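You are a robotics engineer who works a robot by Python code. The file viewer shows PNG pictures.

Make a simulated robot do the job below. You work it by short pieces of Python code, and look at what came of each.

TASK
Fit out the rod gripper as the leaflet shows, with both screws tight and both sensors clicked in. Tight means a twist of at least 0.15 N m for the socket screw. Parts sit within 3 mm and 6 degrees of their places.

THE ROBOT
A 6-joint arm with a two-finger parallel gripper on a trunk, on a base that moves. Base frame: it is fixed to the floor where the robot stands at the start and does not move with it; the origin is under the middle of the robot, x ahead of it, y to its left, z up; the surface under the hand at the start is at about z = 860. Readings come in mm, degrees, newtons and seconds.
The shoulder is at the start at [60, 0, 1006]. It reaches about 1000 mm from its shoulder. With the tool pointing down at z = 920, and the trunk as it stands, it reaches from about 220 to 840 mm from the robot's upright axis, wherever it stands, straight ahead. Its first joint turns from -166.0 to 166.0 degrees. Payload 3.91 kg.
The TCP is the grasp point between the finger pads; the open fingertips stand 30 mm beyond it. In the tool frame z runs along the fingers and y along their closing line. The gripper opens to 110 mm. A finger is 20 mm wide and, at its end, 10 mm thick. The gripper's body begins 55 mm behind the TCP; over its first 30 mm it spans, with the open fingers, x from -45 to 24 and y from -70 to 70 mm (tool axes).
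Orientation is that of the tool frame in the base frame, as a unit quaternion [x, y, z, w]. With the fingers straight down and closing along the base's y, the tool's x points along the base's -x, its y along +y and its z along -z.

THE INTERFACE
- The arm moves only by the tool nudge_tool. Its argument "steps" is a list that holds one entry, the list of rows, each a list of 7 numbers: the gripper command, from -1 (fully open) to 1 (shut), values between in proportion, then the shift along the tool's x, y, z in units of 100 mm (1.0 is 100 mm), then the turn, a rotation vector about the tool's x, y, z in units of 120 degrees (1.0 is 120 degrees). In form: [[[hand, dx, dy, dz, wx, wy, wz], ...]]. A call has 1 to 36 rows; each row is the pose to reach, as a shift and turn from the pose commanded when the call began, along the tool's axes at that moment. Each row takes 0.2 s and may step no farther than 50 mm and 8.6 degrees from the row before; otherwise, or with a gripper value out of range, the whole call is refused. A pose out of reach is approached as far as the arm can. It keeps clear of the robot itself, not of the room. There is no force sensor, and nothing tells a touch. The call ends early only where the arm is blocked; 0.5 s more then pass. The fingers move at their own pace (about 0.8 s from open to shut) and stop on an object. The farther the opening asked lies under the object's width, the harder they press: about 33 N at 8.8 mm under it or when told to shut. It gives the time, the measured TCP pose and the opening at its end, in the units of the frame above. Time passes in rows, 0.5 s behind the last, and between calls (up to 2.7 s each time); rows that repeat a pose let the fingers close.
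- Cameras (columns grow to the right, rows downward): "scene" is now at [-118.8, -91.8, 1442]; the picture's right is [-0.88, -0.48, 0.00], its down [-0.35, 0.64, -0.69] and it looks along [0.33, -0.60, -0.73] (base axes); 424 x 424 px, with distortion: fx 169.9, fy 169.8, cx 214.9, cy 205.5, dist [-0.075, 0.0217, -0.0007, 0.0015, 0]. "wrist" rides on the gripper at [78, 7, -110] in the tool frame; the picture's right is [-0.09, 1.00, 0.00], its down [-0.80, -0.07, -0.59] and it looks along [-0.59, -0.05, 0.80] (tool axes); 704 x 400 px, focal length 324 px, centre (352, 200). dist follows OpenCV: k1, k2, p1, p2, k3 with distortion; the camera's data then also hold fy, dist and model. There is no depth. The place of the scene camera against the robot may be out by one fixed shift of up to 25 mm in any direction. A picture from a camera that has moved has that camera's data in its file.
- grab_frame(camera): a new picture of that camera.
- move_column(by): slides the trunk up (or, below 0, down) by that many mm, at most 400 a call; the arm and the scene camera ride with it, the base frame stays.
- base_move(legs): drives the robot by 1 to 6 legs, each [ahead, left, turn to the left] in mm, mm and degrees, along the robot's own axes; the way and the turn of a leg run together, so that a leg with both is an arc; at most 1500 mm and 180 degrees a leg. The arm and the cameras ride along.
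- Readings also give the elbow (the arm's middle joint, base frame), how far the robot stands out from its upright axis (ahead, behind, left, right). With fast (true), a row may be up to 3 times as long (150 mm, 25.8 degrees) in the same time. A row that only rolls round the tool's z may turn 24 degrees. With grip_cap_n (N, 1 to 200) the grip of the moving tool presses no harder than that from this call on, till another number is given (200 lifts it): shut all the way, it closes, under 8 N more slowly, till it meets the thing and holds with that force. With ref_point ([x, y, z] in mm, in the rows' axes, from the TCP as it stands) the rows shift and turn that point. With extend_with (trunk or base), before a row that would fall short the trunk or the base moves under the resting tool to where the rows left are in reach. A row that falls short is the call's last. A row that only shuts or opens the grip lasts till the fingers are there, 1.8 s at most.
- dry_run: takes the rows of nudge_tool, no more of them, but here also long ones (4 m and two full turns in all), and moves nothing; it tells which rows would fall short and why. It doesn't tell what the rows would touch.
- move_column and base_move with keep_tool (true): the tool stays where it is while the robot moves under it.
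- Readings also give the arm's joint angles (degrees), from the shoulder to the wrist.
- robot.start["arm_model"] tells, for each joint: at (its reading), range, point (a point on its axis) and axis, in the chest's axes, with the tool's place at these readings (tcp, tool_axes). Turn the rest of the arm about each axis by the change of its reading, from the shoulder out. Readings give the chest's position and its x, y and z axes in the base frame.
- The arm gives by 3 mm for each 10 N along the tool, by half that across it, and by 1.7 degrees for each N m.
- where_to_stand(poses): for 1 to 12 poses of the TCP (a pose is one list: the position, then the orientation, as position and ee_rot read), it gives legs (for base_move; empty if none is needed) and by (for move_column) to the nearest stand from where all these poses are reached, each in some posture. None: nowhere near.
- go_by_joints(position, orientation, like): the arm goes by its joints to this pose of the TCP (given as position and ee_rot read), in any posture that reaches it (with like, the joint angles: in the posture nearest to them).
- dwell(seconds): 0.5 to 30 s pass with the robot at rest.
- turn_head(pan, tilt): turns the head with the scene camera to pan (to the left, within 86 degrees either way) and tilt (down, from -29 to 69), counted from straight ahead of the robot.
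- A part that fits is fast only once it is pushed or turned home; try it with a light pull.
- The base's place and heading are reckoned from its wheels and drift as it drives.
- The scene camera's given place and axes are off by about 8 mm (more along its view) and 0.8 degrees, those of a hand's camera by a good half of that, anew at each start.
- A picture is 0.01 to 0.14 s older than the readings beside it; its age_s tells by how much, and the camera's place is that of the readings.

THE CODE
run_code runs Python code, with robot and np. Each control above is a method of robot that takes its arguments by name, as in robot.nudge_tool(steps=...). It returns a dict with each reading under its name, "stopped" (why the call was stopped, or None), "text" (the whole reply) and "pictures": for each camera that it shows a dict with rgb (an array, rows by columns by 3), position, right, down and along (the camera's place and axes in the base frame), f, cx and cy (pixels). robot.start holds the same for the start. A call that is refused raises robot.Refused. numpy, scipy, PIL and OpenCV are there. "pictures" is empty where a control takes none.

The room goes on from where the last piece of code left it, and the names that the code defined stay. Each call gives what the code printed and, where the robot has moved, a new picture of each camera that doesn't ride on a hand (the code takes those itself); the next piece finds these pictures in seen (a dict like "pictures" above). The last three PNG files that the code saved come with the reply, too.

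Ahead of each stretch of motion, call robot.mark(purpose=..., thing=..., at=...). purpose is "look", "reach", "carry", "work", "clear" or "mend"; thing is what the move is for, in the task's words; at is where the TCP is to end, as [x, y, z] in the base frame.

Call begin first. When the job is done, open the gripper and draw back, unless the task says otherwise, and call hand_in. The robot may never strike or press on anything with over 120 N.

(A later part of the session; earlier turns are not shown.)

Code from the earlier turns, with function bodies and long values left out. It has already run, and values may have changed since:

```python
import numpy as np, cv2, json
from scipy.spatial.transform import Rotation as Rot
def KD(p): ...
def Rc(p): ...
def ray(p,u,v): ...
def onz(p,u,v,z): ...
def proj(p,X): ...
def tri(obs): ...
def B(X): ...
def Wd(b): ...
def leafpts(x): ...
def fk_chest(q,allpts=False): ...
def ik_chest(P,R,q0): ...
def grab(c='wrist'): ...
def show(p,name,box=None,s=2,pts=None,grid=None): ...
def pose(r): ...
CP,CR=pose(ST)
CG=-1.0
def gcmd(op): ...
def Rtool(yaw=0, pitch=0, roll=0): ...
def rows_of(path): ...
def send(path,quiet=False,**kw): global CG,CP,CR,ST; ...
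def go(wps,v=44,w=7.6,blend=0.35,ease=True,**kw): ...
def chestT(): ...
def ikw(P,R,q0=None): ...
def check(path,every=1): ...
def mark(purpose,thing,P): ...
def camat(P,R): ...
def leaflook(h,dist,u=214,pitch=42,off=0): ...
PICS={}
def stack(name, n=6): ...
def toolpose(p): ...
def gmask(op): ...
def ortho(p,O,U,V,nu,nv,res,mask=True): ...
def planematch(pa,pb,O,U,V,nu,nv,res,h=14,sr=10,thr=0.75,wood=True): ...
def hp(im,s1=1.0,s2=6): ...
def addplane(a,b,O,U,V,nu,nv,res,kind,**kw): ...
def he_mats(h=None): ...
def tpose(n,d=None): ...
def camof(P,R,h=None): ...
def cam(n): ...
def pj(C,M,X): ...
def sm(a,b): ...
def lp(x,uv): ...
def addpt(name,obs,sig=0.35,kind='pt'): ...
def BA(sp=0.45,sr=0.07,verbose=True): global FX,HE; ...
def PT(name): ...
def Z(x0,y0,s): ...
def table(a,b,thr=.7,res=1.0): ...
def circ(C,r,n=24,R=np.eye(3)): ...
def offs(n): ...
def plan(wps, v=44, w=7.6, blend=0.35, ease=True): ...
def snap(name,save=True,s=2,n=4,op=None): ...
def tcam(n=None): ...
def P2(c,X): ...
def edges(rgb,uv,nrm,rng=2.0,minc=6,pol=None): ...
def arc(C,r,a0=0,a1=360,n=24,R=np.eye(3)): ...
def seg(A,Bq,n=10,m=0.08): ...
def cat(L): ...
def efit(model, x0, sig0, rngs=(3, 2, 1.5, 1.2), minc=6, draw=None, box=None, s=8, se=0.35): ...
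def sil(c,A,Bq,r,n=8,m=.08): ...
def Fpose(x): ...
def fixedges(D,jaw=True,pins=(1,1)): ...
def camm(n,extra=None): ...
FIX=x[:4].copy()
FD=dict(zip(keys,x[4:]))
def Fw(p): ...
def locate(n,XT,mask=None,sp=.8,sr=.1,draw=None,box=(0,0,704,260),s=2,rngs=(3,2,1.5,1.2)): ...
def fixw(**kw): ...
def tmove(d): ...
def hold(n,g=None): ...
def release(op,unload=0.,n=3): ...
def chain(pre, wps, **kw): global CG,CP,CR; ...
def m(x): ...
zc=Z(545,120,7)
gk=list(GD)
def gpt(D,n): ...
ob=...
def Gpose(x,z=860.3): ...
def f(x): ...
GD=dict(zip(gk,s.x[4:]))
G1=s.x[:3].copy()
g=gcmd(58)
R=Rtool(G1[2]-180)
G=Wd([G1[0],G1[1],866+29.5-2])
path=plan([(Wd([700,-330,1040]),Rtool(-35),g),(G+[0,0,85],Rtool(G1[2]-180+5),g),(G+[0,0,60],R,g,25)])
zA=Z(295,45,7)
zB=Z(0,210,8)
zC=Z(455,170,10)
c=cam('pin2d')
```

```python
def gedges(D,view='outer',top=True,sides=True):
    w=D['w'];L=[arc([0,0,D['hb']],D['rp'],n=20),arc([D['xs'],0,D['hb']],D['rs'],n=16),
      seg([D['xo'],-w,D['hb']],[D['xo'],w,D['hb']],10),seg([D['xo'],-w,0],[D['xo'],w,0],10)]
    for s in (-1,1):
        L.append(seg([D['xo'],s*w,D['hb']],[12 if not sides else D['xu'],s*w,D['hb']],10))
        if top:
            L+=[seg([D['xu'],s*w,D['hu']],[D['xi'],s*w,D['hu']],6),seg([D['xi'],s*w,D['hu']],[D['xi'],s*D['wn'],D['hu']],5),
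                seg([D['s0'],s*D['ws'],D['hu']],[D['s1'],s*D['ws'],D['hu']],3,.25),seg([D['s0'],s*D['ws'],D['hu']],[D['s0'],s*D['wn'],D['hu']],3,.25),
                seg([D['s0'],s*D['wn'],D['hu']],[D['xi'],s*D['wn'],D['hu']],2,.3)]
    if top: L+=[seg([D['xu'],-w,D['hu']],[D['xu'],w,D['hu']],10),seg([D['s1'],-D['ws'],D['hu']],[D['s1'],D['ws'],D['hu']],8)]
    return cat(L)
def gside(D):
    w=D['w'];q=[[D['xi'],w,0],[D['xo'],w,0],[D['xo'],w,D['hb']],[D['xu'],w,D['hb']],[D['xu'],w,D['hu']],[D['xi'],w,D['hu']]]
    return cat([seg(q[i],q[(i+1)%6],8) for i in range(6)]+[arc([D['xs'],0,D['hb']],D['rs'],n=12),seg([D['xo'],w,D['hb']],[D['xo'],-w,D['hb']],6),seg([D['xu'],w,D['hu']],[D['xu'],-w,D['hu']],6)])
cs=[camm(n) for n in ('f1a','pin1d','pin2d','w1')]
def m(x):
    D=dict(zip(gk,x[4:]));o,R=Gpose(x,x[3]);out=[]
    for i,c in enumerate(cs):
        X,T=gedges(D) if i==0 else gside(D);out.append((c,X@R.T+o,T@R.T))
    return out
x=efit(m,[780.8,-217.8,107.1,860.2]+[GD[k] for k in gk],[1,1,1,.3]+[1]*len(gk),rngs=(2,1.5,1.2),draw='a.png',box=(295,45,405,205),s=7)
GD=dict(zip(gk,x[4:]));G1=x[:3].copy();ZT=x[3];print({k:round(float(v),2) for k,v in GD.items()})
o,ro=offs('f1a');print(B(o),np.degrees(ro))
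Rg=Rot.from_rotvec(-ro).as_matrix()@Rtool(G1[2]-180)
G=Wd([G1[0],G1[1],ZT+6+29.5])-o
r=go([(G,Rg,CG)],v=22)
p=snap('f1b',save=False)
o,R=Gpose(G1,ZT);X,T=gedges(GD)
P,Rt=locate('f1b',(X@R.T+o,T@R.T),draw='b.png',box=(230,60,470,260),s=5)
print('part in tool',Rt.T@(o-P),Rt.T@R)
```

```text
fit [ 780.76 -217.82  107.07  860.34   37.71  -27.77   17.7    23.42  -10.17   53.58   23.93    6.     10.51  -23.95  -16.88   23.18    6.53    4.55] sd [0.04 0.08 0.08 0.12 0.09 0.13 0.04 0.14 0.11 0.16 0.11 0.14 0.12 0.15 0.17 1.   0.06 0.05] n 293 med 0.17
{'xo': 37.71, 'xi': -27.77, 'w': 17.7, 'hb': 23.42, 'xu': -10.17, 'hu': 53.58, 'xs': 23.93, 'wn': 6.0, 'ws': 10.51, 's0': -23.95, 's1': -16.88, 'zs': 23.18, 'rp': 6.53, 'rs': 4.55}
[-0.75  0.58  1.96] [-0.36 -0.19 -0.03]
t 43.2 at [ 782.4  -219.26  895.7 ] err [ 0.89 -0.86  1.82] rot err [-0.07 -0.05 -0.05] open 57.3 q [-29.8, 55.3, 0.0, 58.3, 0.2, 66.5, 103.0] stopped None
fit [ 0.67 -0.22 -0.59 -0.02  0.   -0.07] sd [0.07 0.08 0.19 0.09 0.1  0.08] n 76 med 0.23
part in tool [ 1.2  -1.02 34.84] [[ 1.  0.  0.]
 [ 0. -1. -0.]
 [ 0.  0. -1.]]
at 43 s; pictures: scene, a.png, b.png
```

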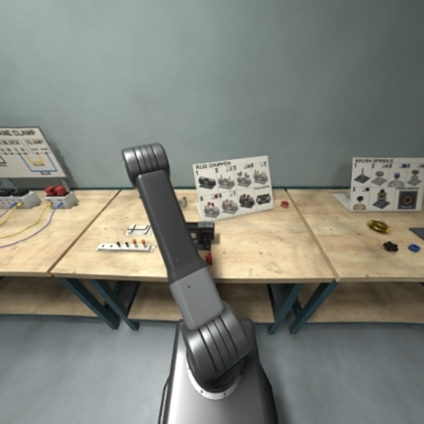

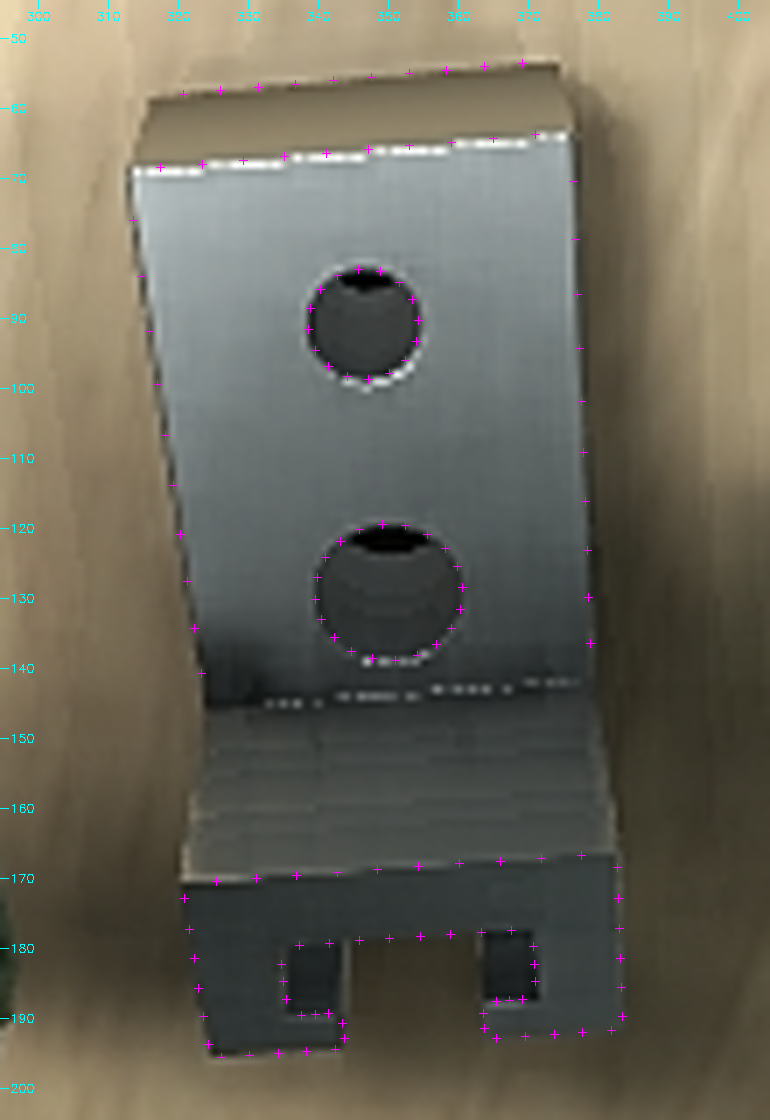

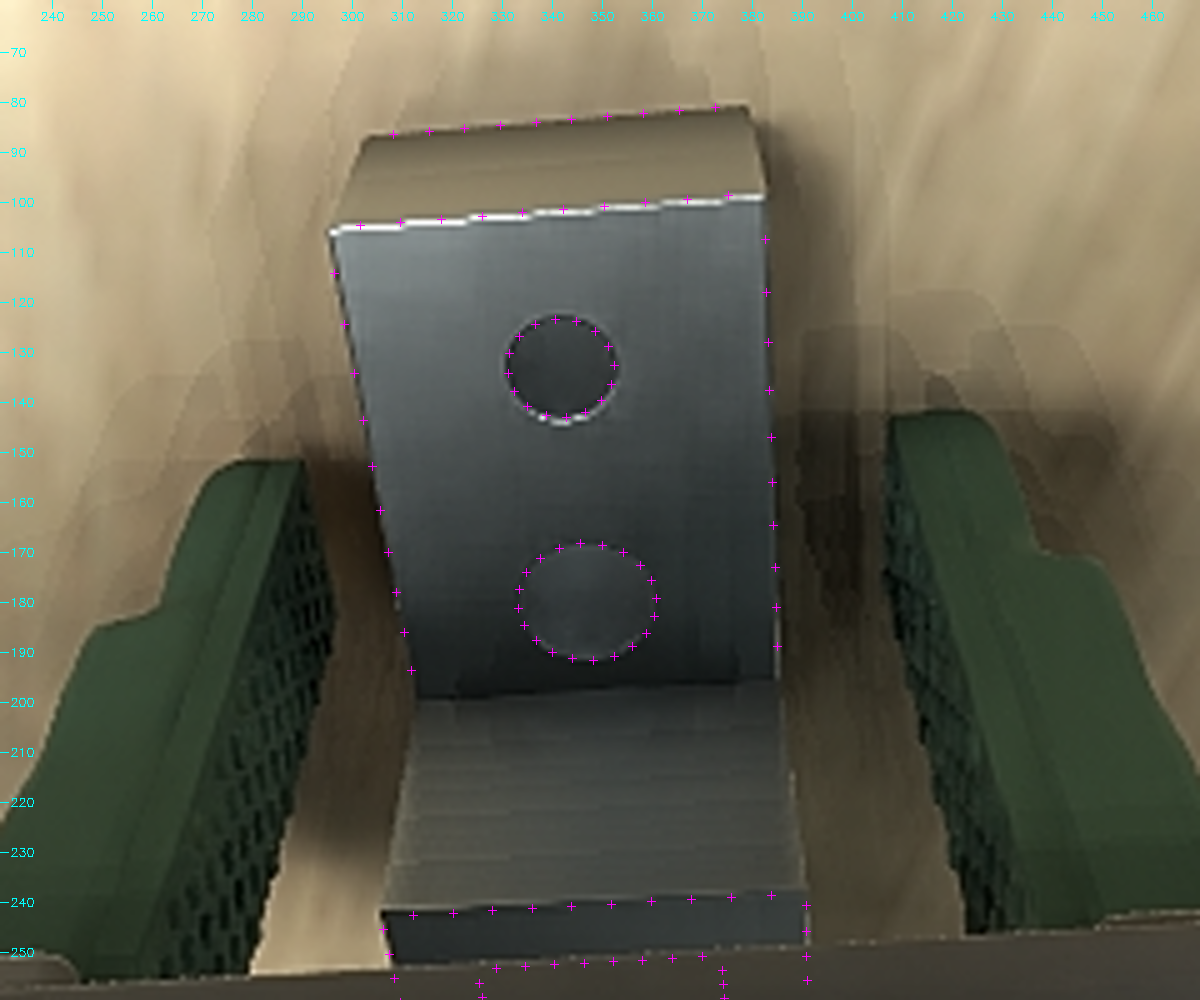

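```python
P1=tmove([0.6,-0.9,0]);Rg=CR.copy()
pre=[(P1,CR,1.0)]*4
H=Fw([0,FD['pin'],0]);yawL=FIX[3]+90-180
Rp=Rot.from_euler('z',yawL-(G1[2]-180),degrees=True).as_matrix()@Rg
P=np.array([H[0],H[1],1022.])
mark('carry','finger',np.array([H[0],H[1],997]))
Rm=Rot.from_euler('z',-8,degrees=True).as_matrix()@Rg
r=send(chain(pre,[(P1+[0,0,40],Rg,1,25),(Wd([735,-250,1015]),Rm,1),(Wd([665,-298,1036]),Rp,1),(P,Rp,1,25)]))
p=snap('f1c')
```

```text
t 46.4 at [ 628.46 -317.52 1025.3 ] err [-0.58 -1.5   3.3 ] rot err [ 0.08 -0.1   0.19] open 36.0 q [-28.7, 25.7, 0.0, 86.9, 0.4, 67.3, 120.2] stopped None
at 46 s; pictures: scene, f1c.png
```

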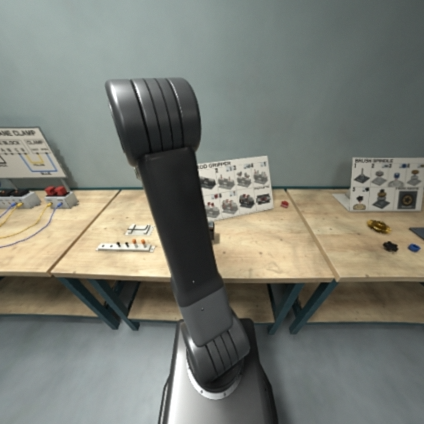

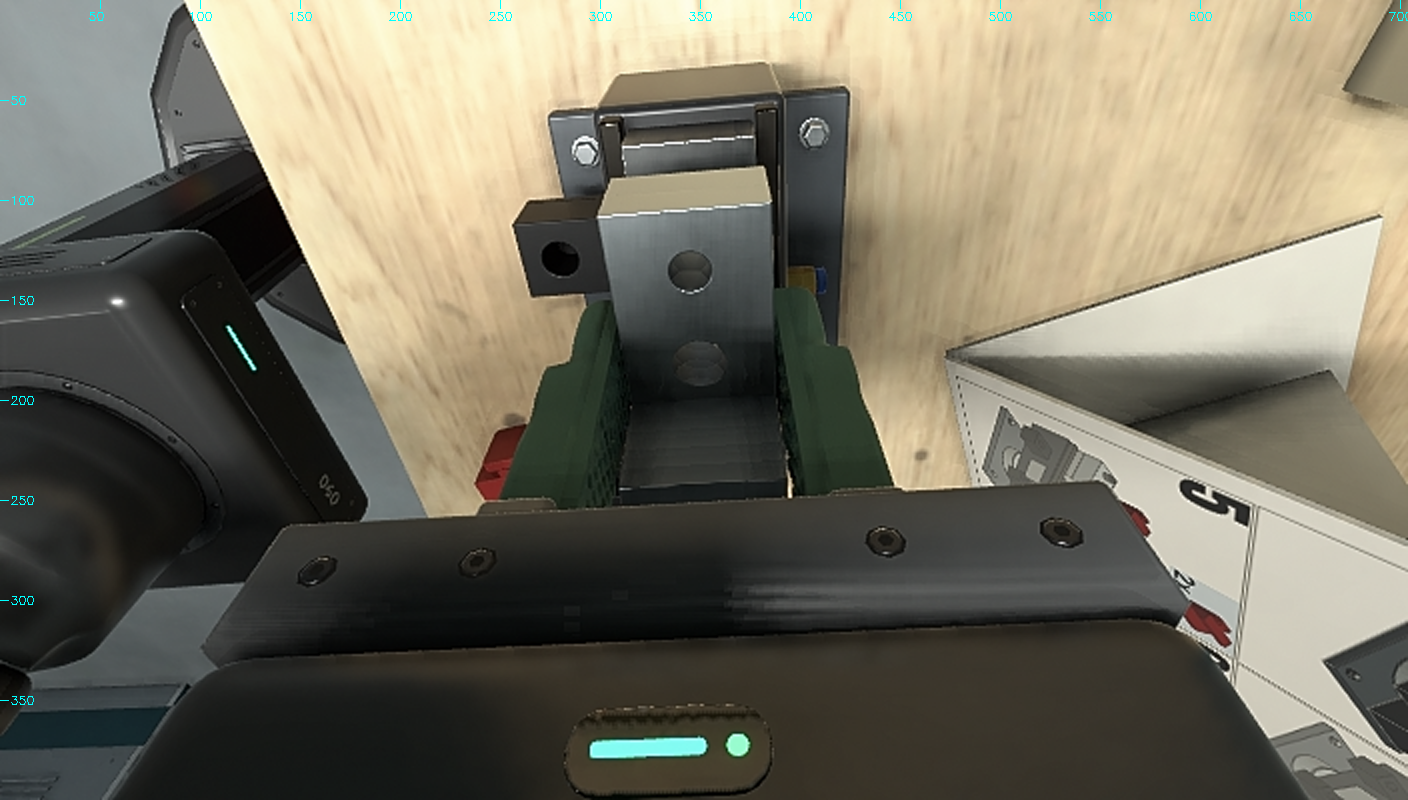

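```python
FD.update(bx0=-63.,bx1=-28.,b0=41.9,b1=67.9)
keys=list(FD)
def blkedges(D,sides=(-1,1)):
    L=[]
    for s in sides:
        q=[[D['bx0'],s*D['b0'],D['sz']],[D['bx1'],s*D['b0'],D['sz']],[D['bx1'],s*D['b1'],D['sz']],[D['bx0'],s*D['b1'],D['sz']]]
        L+=[seg(q[0],q[1],8),seg(q[2],q[3],8),seg(q[3],q[0],8)]
    return cat(L)
cs=[camm(n) for n in ('pin1d','fix1','rack1','w1','pin2d','f1a')]
cs[0]['mask'][133:200,335:365]=0;cs[4]['mask'][130:200,335:365]=0;cs[4]['mask'][105:150,545:595]=0
cs[5]['mask'][:]=0;cs[5]['mask'][240:335,0:92]=1;cs[5]['mask'][285:335,0:58]=0
def m(x):
    D=dict(zip(keys,x[4:]));o,R=Fpose(x);X,T=cat([fixedges(D),blkedges(D)])
    return [(c,X@R.T+o,T@R.T) for c in cs]
x=efit(m,list(FIX)+[FD[k] for k in keys],[1,1,1,.3]+[1]*len(keys),rngs=(2,1.5,1.2,1))
FIX=x[:4].copy();FD=dict(zip(keys,x[4:]));print({k:round(float(v),2) for k,v in FD.items()})
def toW(XT): o,R=Fpose(FIX);return XT[0]@R.T+o,XT[1]@R.T
def jawend(s):
    D=FD
    return cat([seg([-D['jw'],s*D['j1'],0],[D['jw'],s*D['j1'],0],14)]+[seg([q*D['jw'],s*D['j1'],0],[q*D['jw'],s*(D['j1']-7),0],4) for q in (-1,1)]+[arc([D['sx'],s*D['sy'],D['sz']],D['rn'],n=24),blkedges(D,(s,))])
Rpt=np.diag([1.,-1,-1])
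def partintool(n,edg,x0,R0=Rpt,sig=(1,1,.6,.4,.4,.4),**kw):
    c=tcam(n);c['mask']=np.ones((400,704),np.uint8);c['mask'][243:]=0
    def m(x):
        R=Rot.from_rotvec(np.radians(x[3:])).as_matrix()@R0
        return [(c,edg[0]@R.T+x[:3],edg[1]@R.T)]
    x=efit(m,list(x0)+[0,0,0],sig,**kw)
    return x[:3],Rot.from_rotvec(np.radians(x[3:])).as_matrix()@R0
po,pR=partintool('f1c',gedges(GD,sides=False),[0.6,0,34.8],draw='a.png',box=(270,70,420,250),s=6)
mk=gmask(36);cv2.fillConvexPoly(mk,cv2.convexHull(P2(tcam(),np.array([[x,y,z] for x in (-28,38.5) for y in (-18.5,18.5) for z in (0,23.5)])@pR.T+po).astype(np.int32)),0)
P,R=locate('f1c',toW(jawend(1)),mask=mk,draw='b.png',box=(245,40,405,160),s=8)
o,RF=Fpose(FIX)
def rel(P,R,po,pR):
    o,RF=Fpose(FIX);return RF.T@(P+R@po-o),RF.T@R@pR
q,Q=rel(P,R,po,pR);print('part in fixture',q-[0,FD['pin'],0],np.degrees(Rot.from_matrix(Q@Rot.from_euler('z',-90,degrees=True).as_matrix()).as_rotvec()),B(offs('f1c')[0]))
```

```text
fit [ 627.3  -377.81  962.83   -1.65   61.86   85.71   36.01   99.56   17.78  -49.84   54.86  -33.03    6.47    4.53    6.59  -63.76  -28.     41.16   68.71] sd [0.02 0.02 0.03 0.01 0.05 0.05 0.04 0.04 0.03 0.04 0.03 0.05 0.03 0.03 0.02 0.04 1.   0.04 0.04] n 768 med 0.19
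{'pin': 61.86, 'scr': 85.71, 'j0': 36.01, 'j1': 99.56, 'jw': 17.78, 'sx': -49.84, 'sy': 54.86, 'sz': -33.03, 'rp': 6.47, 'rs': 4.53, 'rn': 6.59, 'bx0': -63.76, 'bx1': -28.0, 'b0': 41.16, 'b1': 68.71}
fit [ 0.14 -0.13 35.72  0.26  0.97  0.2 ] sd [0.08 0.15 0.16 0.27 0.16 0.16] n 79 med 0.29
fit [ 1.29 -0.07 -0.8   0.   -0.03 -0.05] sd [0.13 0.14 0.37 0.09 0.09 0.07] n 52 med 0.16
part in fixture [ 0.45 -0.09 26.18] [1.27 0.26 0.14] [ 0.61 -0.39  2.73]
at 46 s; pictures: a.png, b.png
```

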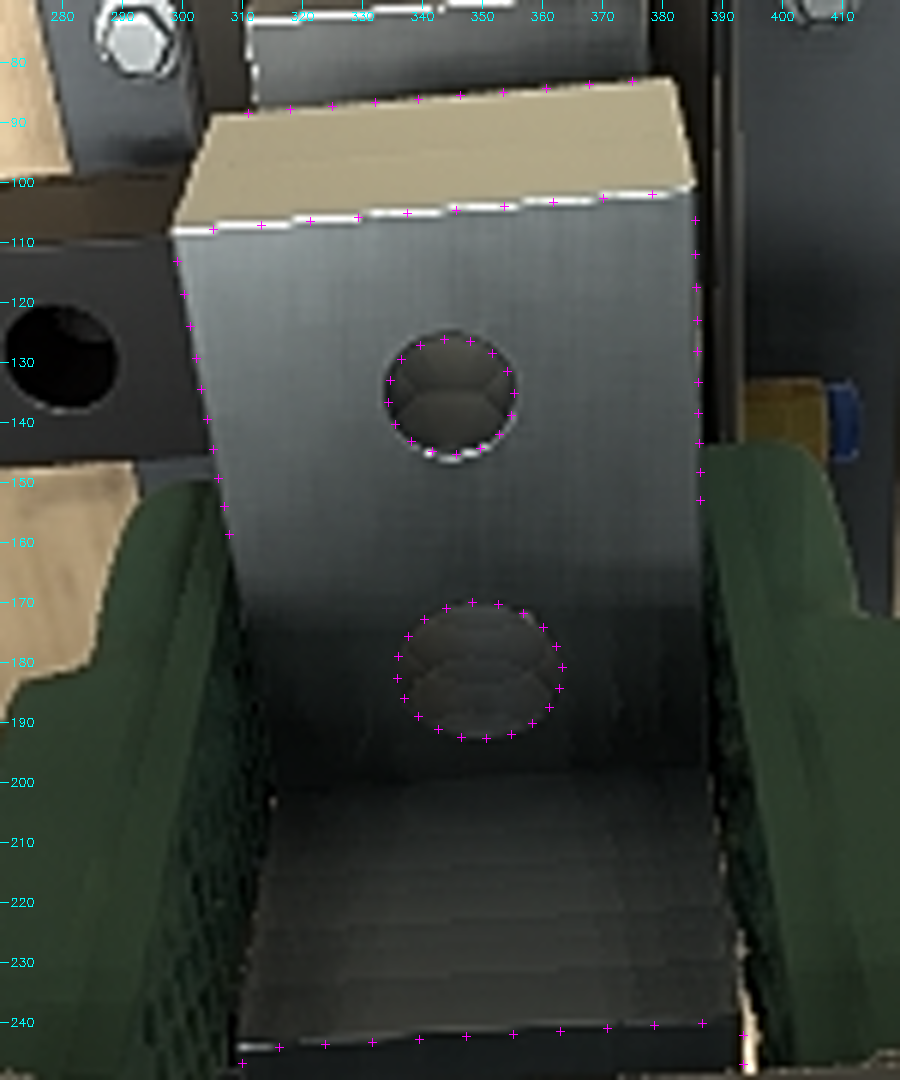

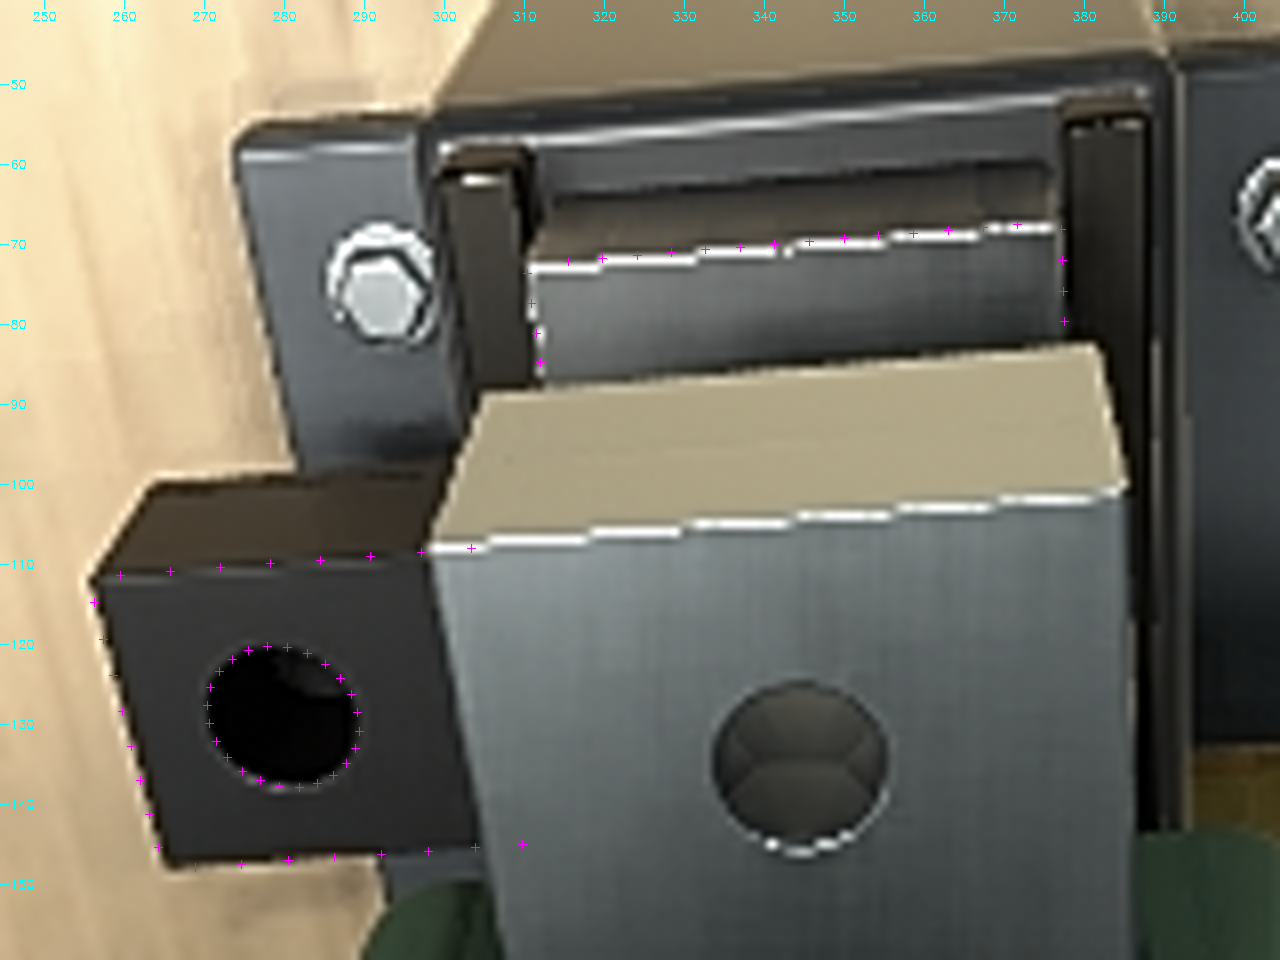

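```python
P1=CP+RF@np.array([-0.45,0.1,0])
Rp=Rot.from_rotvec(RF@np.radians([-0.5,0,-0.1])).as_matrix()@CR
P1=P1-(Rp-CR)@po
r=go([(P1+[0,0,-8],Rp,1,6),(P1+[0,0,-16],Rp,1,3.5),(P1+[0,0,-29],Rp,1,6)],ease=False)
p=snap('f1d')
po2,pR2=partintool('f1d',gedges(GD,sides=False),po)
D=FD
P,R=locate('f1d',toW(cat([arc([D['sx'],D['sy'],D['sz']],D['rn'],n=24),blkedges(D,(1,))])),mask=mk,draw='b.png',box=(230,60,420,220),s=7)
q,Q=rel(P,R,po2,pR2);print('part in fixture',q-[0,FD['pin'],0],np.degrees(Rot.from_matrix(Q@Rot.from_euler('z',-90,degrees=True).as_matrix()).as_rotvec()),B(offs('f1d')[0]))
```

```text
t 47.8 at [ 628.56 -315.68  998.8 ] err [-0.05 -0.09  5.8 ] rot err [ 0.27 -0.21 -0.07] open 36.0 q [-29.0, 27.8, 0.0, 88.8, 0.0, 63.4, 121.2] stopped None
fit [ 0.13 -0.15 35.32  0.2   0.49  0.2 ] sd [0.08 0.16 0.18 0.27 0.18 0.17] n 73 med 0.25
fit [ 1.7   0.44 -0.62  0.01 -0.03 -0.  ] sd [0.4  0.16 0.67 0.1  0.1  0.1 ] n 22 med 0.19
part in fixture [ 0.08  0.42 -0.05] [ 0.36  0.13 -0.32] [ 0.68 -0.01  5.1 ]
at 48 s; pictures: scene, f1d.png, b.png
```

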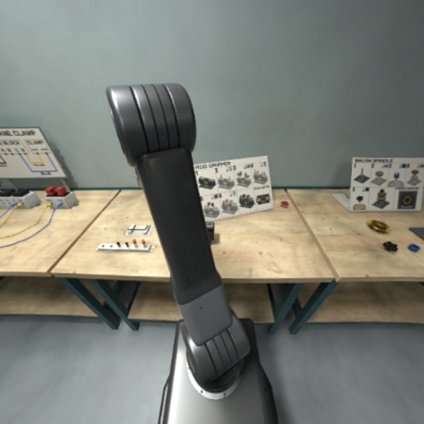

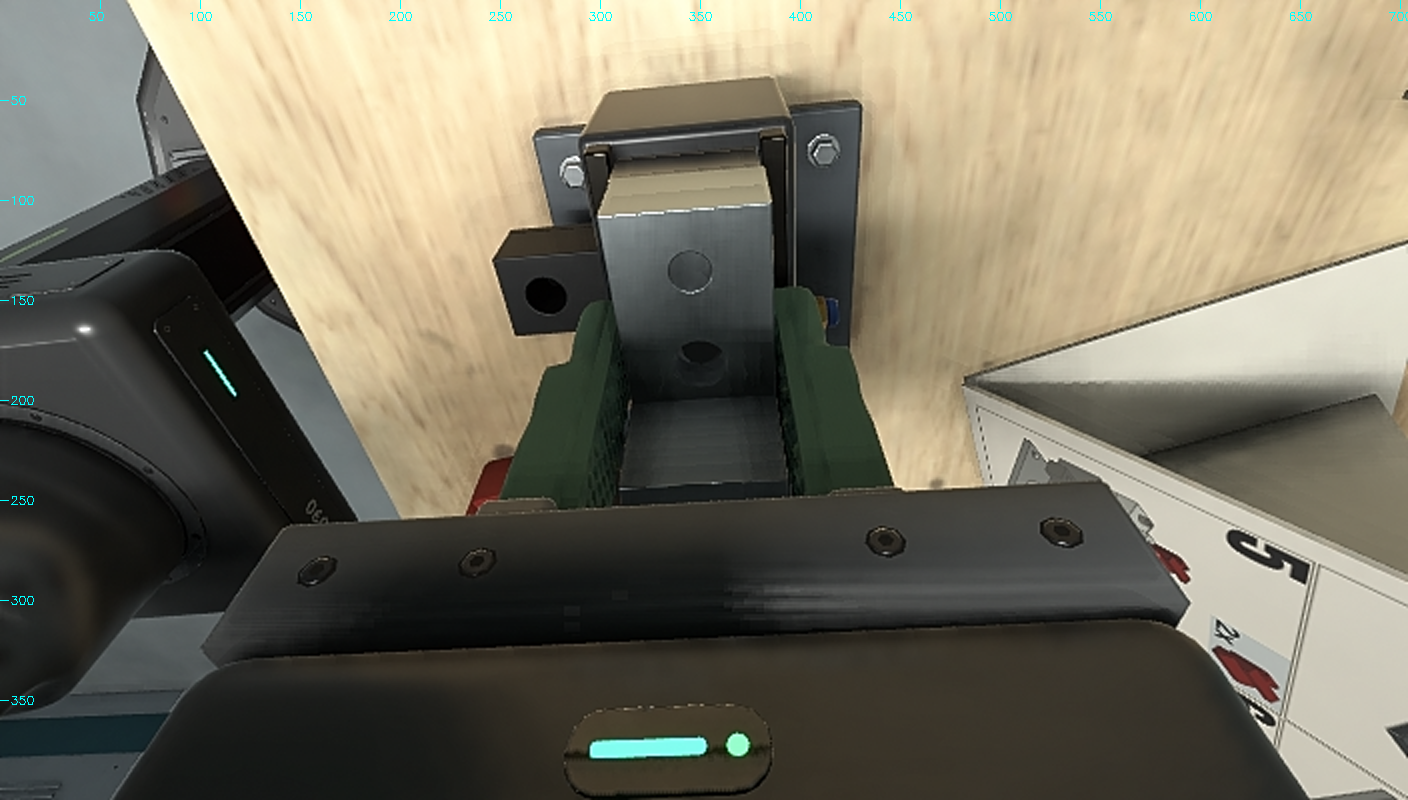

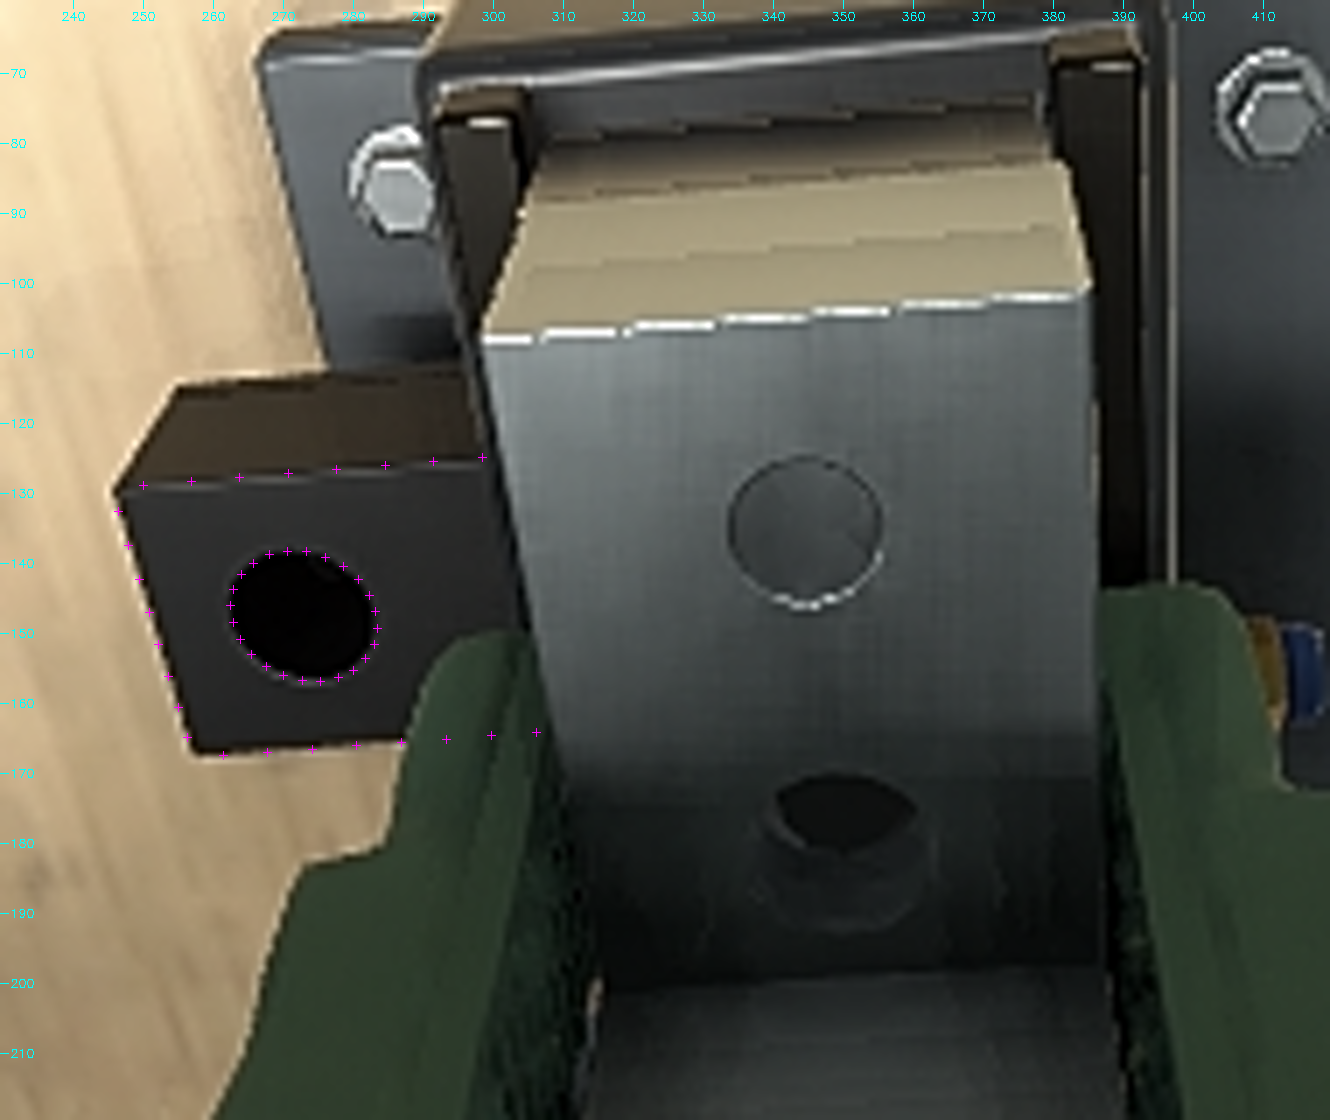

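```python
cs=[camm('f1a'),camm('w1')];cs[0]['mask'][175:241,470:545]=1;cs[0]['mask'][215:245,440:479]=0
def m(x):
    o,R=Gpose(x,ZT);out=[]
    D=GD;w=D['w']
    X,T=cat([gedges(D,top=False),seg([D['xo'],w,0],[10,w,0],6)])
    return [(c,X@R.T+o,T@R.T) for c in cs]
G2=efit(m,[906.2,-287.7,82.3],[2,2,3],draw='a.png',box=(455,170,555,250),s=10)
g=gcmd(58)
mark('clear','finger',CP+[0,0,68])
pre=release(58,2.5,n=3)
R2=Rot.from_euler('z',G2[2]-G1[2],degrees=True).as_matrix()@Rg
G=Wd([G2[0],G2[1],893.6])
r=send(chain(pre,[(CP+[0,0,66],CR,g,30)]))
p=snap('f1e',save=False,op=58)
mark('reach','finger',G)
path=plan([(Wd([770,-272,1058]),R2,g),(G+Wd([-8,4,100]),R2,g),(G+[0,0,55],R2,g,25)]);check(path,4)
r=send(path)
p=snap('f2a')
show(PICS['f1e'],'b.png',box=(230,20,470,260),s=4,grid=10)
```

```text
fit [ 906.12 -287.76   81.5 ] sd [0.13 0.07 0.32] n 61 med 0.21
t 50.6 at [ 626.31 -316.53 1060.5 ] err [-2.29 -0.94  1.5 ] rot err [ 0.17 -0.16 -0.07] open 57.8 q [-29.0, 23.4, 0.0, 83.8, 0.0, 72.9, 121.2] stopped None
0 [ 643. -311. 1059.] [-28.  26.   0.  81.   0.  74. 121.] 0.0
4 [ 804. -275. 1041.] [-24.  48.   0.  48.   0.  84. 123.] 0.0
8 [ 905. -287.  957.] [-20.  66.   0.  26.   0.  88. 119.] 0.0
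9 [ 906. -288.  949.] [-20.  66.   0.  27.   0.  87. 119.] 0.0
t 53.5 at [ 905.99 -287.7   949.6 ] err [-0.13  0.06  1.  ] rot err [-0.04 -0.03 -0.06] open 57.8 q [-20.1, 65.7, 0.0, 27.7, 0.3, 86.6, 119.0] stopped None
at 54 s; pictures: scene, a.png, f2a.png, b.png
```

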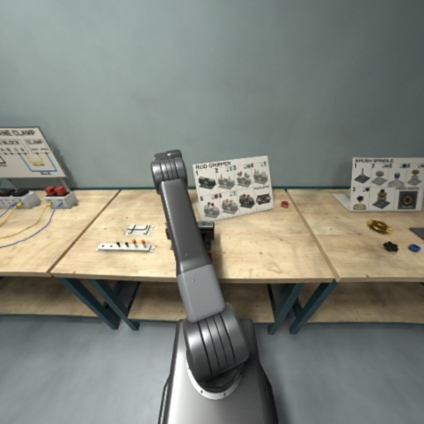

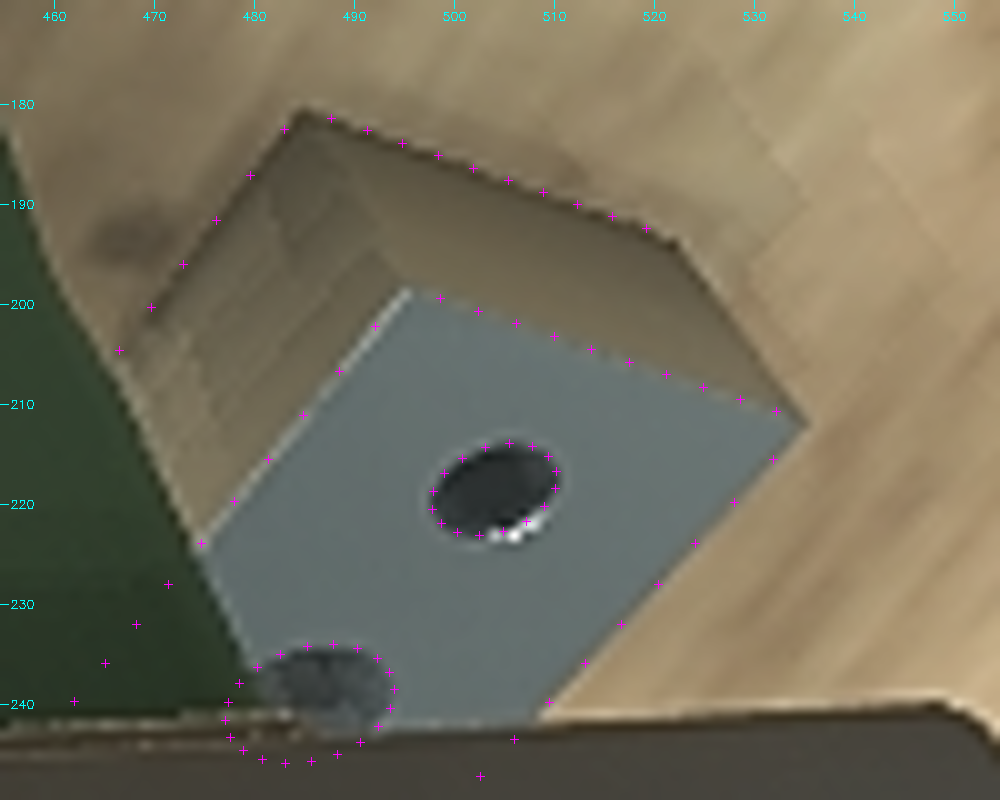

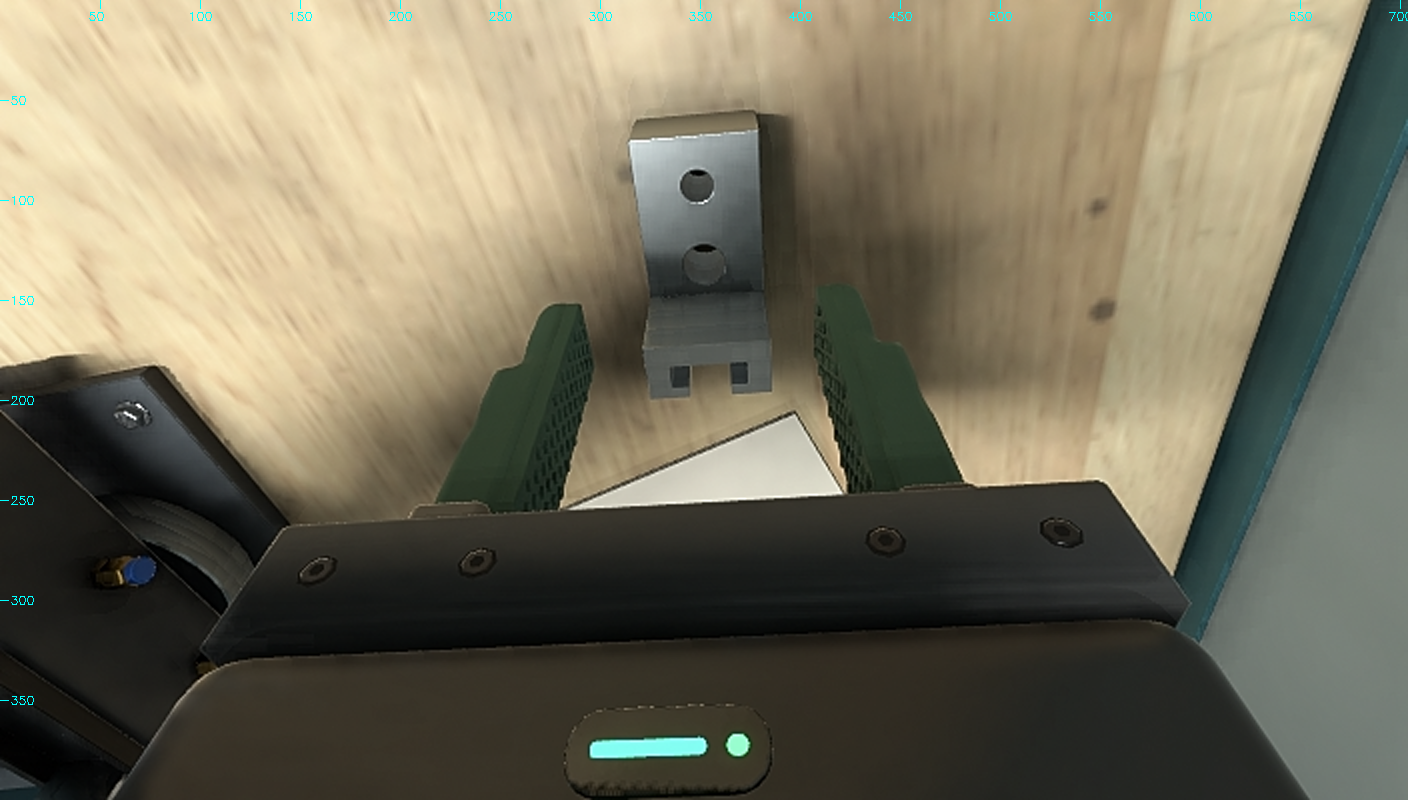

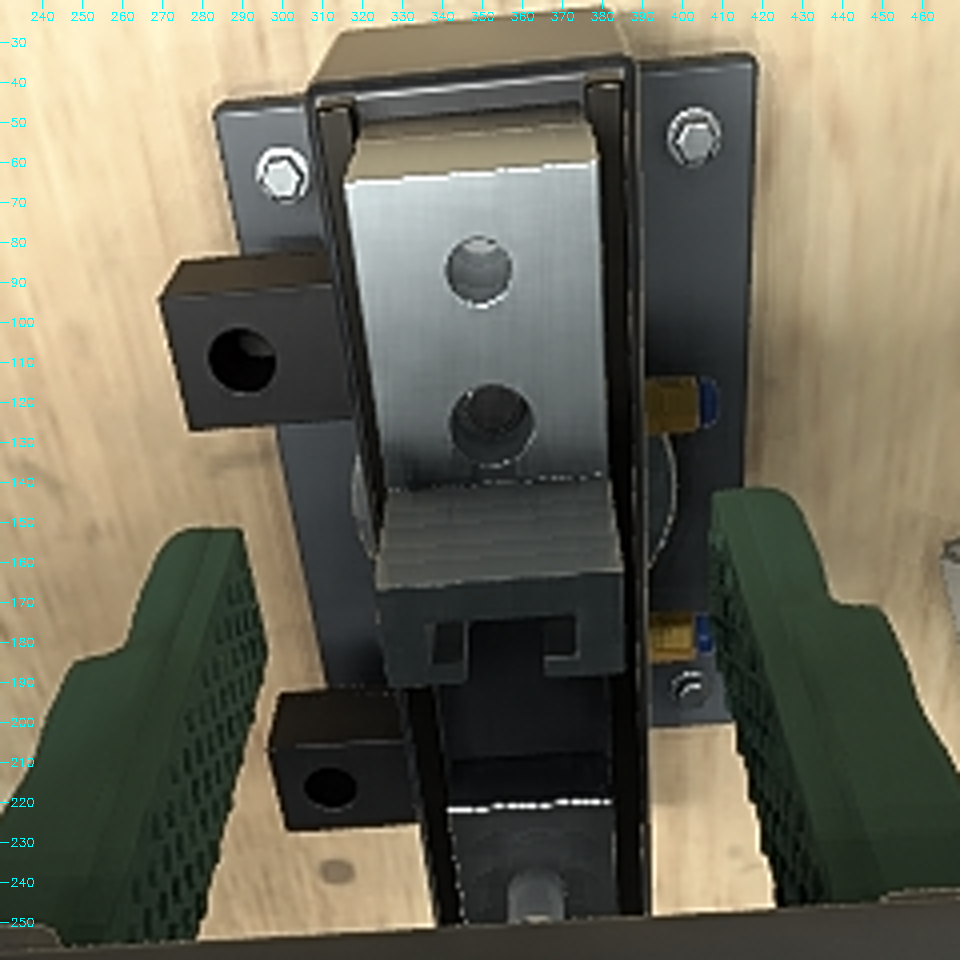

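```python
po,pR=partintool('f2a',gedges(GD),[0,0,89],sig=(2,2,1.5,.1,.1,1))
d=po-[0,0,35.3];print(d)
yawc=np.degrees(Rot.from_matrix(pR@Rpt.T).as_rotvec())[2];print(yawc)
Rg2=CR@Rot.from_euler('z',yawc,degrees=True).as_matrix()
G=tmove(d)
r=go([(G,Rg2,CG)],v=22)
p=snap('f2b',save=False)
po,pR=partintool('f2b',gedges(GD,sides=False),[0,0,35.3],sig=(2,2,1.5,.1,.1,1),draw='a.png',box=(230,60,470,260),s=4)
assert np.abs(po-[0,0,35.3]).max()<3
def Ry(y): return Rot.from_euler('z',y-(G2[2]-180),degrees=True).as_matrix()@R2
P1=tmove([0,po[1]*.8,0])
H=Fw([0,-FD['pin'],0]);P=np.array([H[0],H[1],1022.]);yawR=FIX[3]+90
Rp=Rot.from_euler('z',yawR,degrees=True).as_matrix()@Rtool(0)
path=chain([(P1,CR,1.0)]*4,[(P1+Wd([-2,0,40]),Rg2,1,25),(Wd([850,-275,1010]),Ry(-72),1),(Wd([760,-300,1065]),Rtool(-10),1),(Wd([670,-390,1072]),Rtool(52),1),(P+[0,0,14],Rtool(yawR-4),1),(P,Rp,1,20)],w=8.2)
check(path,6)
mark('carry','finger',np.array([H[0],H[1],997]))
r=send(path)
p=snap('f2c')
```

```text
fit [ 0.1   0.75 90.39 -0.03 -0.07  0.08] sd [0.07 0.07 0.15 0.09 0.09 0.1 ] n 130 med 0.23
[ 0.1   0.75 55.09]
0.07995901232489616
t 54.8 at [ 905.21 -286.53  894.6 ] err [-1.41  0.93  1.1 ] rot err [-0.04 -0.03  0.02] open 57.8 q [-20.2, 68.6, 0.0, 30.8, 0.3, 80.6, 119.0] stopped None
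fit [-1.05  0.14 33.68 -0.02  0.04  0.35] sd [0.09 0.08 0.2  0.1  0.09 0.14] n 72 med 0.26
0 [ 907. -287.  894.] [-20.  69.   0.  31.   0.  81. 119.] 0.0
6 [ 895. -285.  946.] [-21.  64.   0.  31.   0.  84. 115.] 0.0
12 [ 813. -285. 1033.] [-23.  48.   0.  48.   0.  84.  70.] 0.0
18 [ 744. -316. 1066.] [-23.  37.   0.  63.   0.  80.  23.] 0.0
24 [ 675. -385. 1072.] [-19.  26.   0.  79.   0.  76. -29.] 0.0
30 [ 626. -440. 1022.] [-14.  22.   0.  93.   0.  65. -74.] 0.0
t 61.8 at [ 625.09 -439.64 1024.2 ] err [-0.44  0.    2.2 ] rot err [ 0.05  0.1  -0.12] open 35.7 q [-14.2, 22.0, 0.0, 92.4, 0.1, 65.6, -73.8] stopped None
at 62 s; pictures: scene, a.png, f2c.png
```

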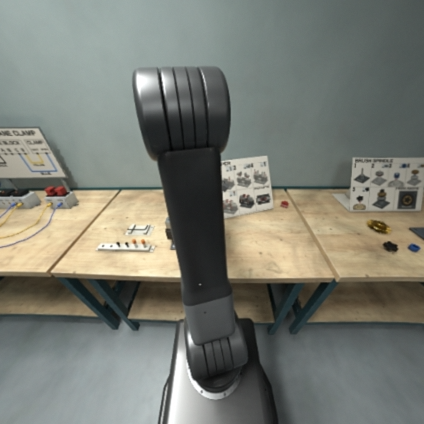

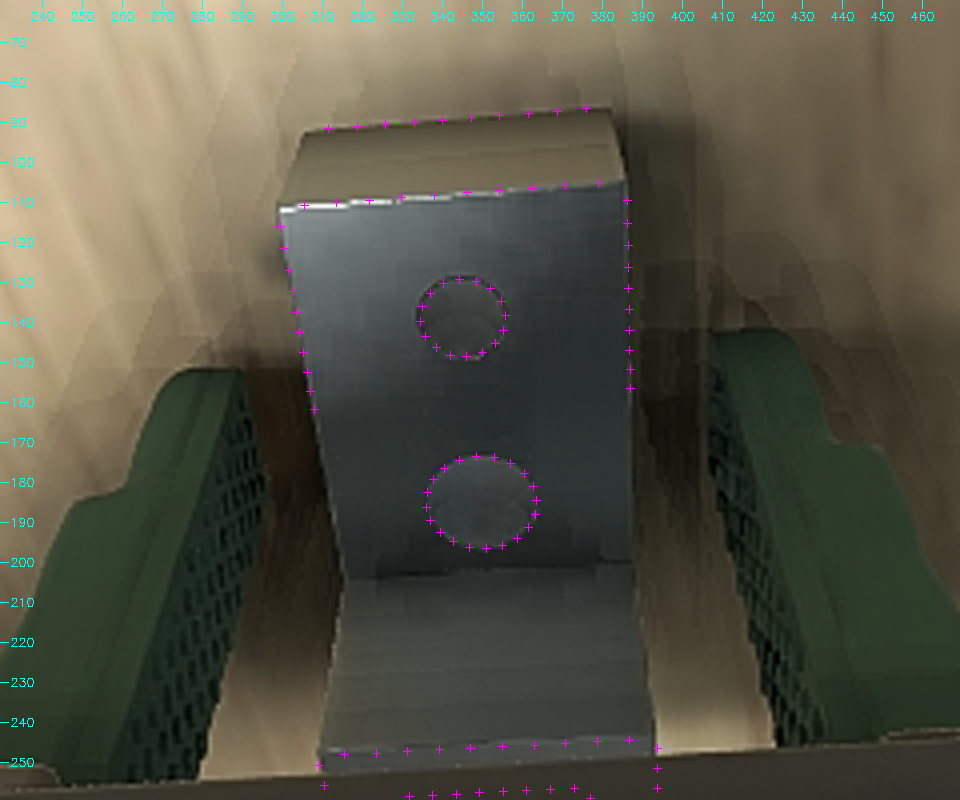

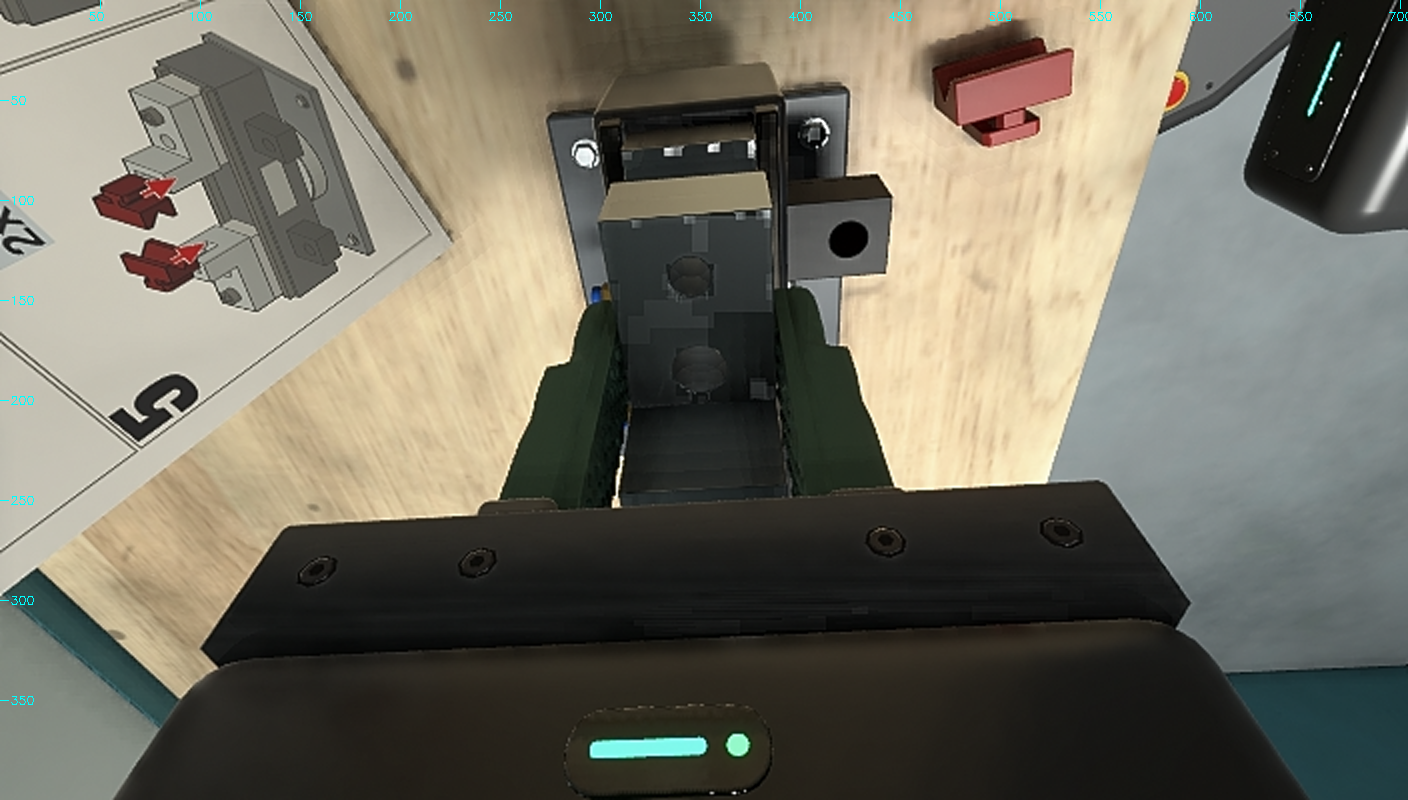

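```python
po,pR=partintool('f2c',gedges(GD,sides=False),[-1.05,0,33.9],sig=(1,1,.4,.3,.3,.4),draw='a.png',box=(270,70,420,250),s=6)
def partmask(po,pR):
    mk=gmask(36);cv2.fillConvexPoly(mk,cv2.convexHull(P2(tcam(),np.array([[x,y,z] for x in (-28,38.5) for y in (-18.5,18.5) for z in (0,23.5)])@pR.T+po).astype(np.int32)),0);return mk
mk=partmask(po,pR)
P,R=locate('f2c',toW(jawend(-1)),mask=mk,draw='b.png',box=(290,40,460,160),s=8)
q,Q=rel(P,R,po,pR);q=q-[0,-FD['pin'],0];rq=np.degrees(Rot.from_matrix(Q@Rot.from_euler('z',90,degrees=True).as_matrix()).as_rotvec())
print('part in fixture',q,rq,B(offs('f2c')[0]))
```

```text
fit [-0.65 -0.08 34.1  -0.07  0.08  0.24] sd [0.09 0.14 0.19 0.28 0.14 0.15] n 73 med 0.27
fit [-1.71 -0.64  1.01  0.04  0.04 -0.02] sd [0.15 0.12 0.34 0.09 0.09 0.07] n 56 med 0.23
part in fixture [-0.23 -0.05 26.39] [ 0.09  0.38 -0.31] [-0.15 -0.79  1.32]
at 62 s; pictures: a.png, b.png
```

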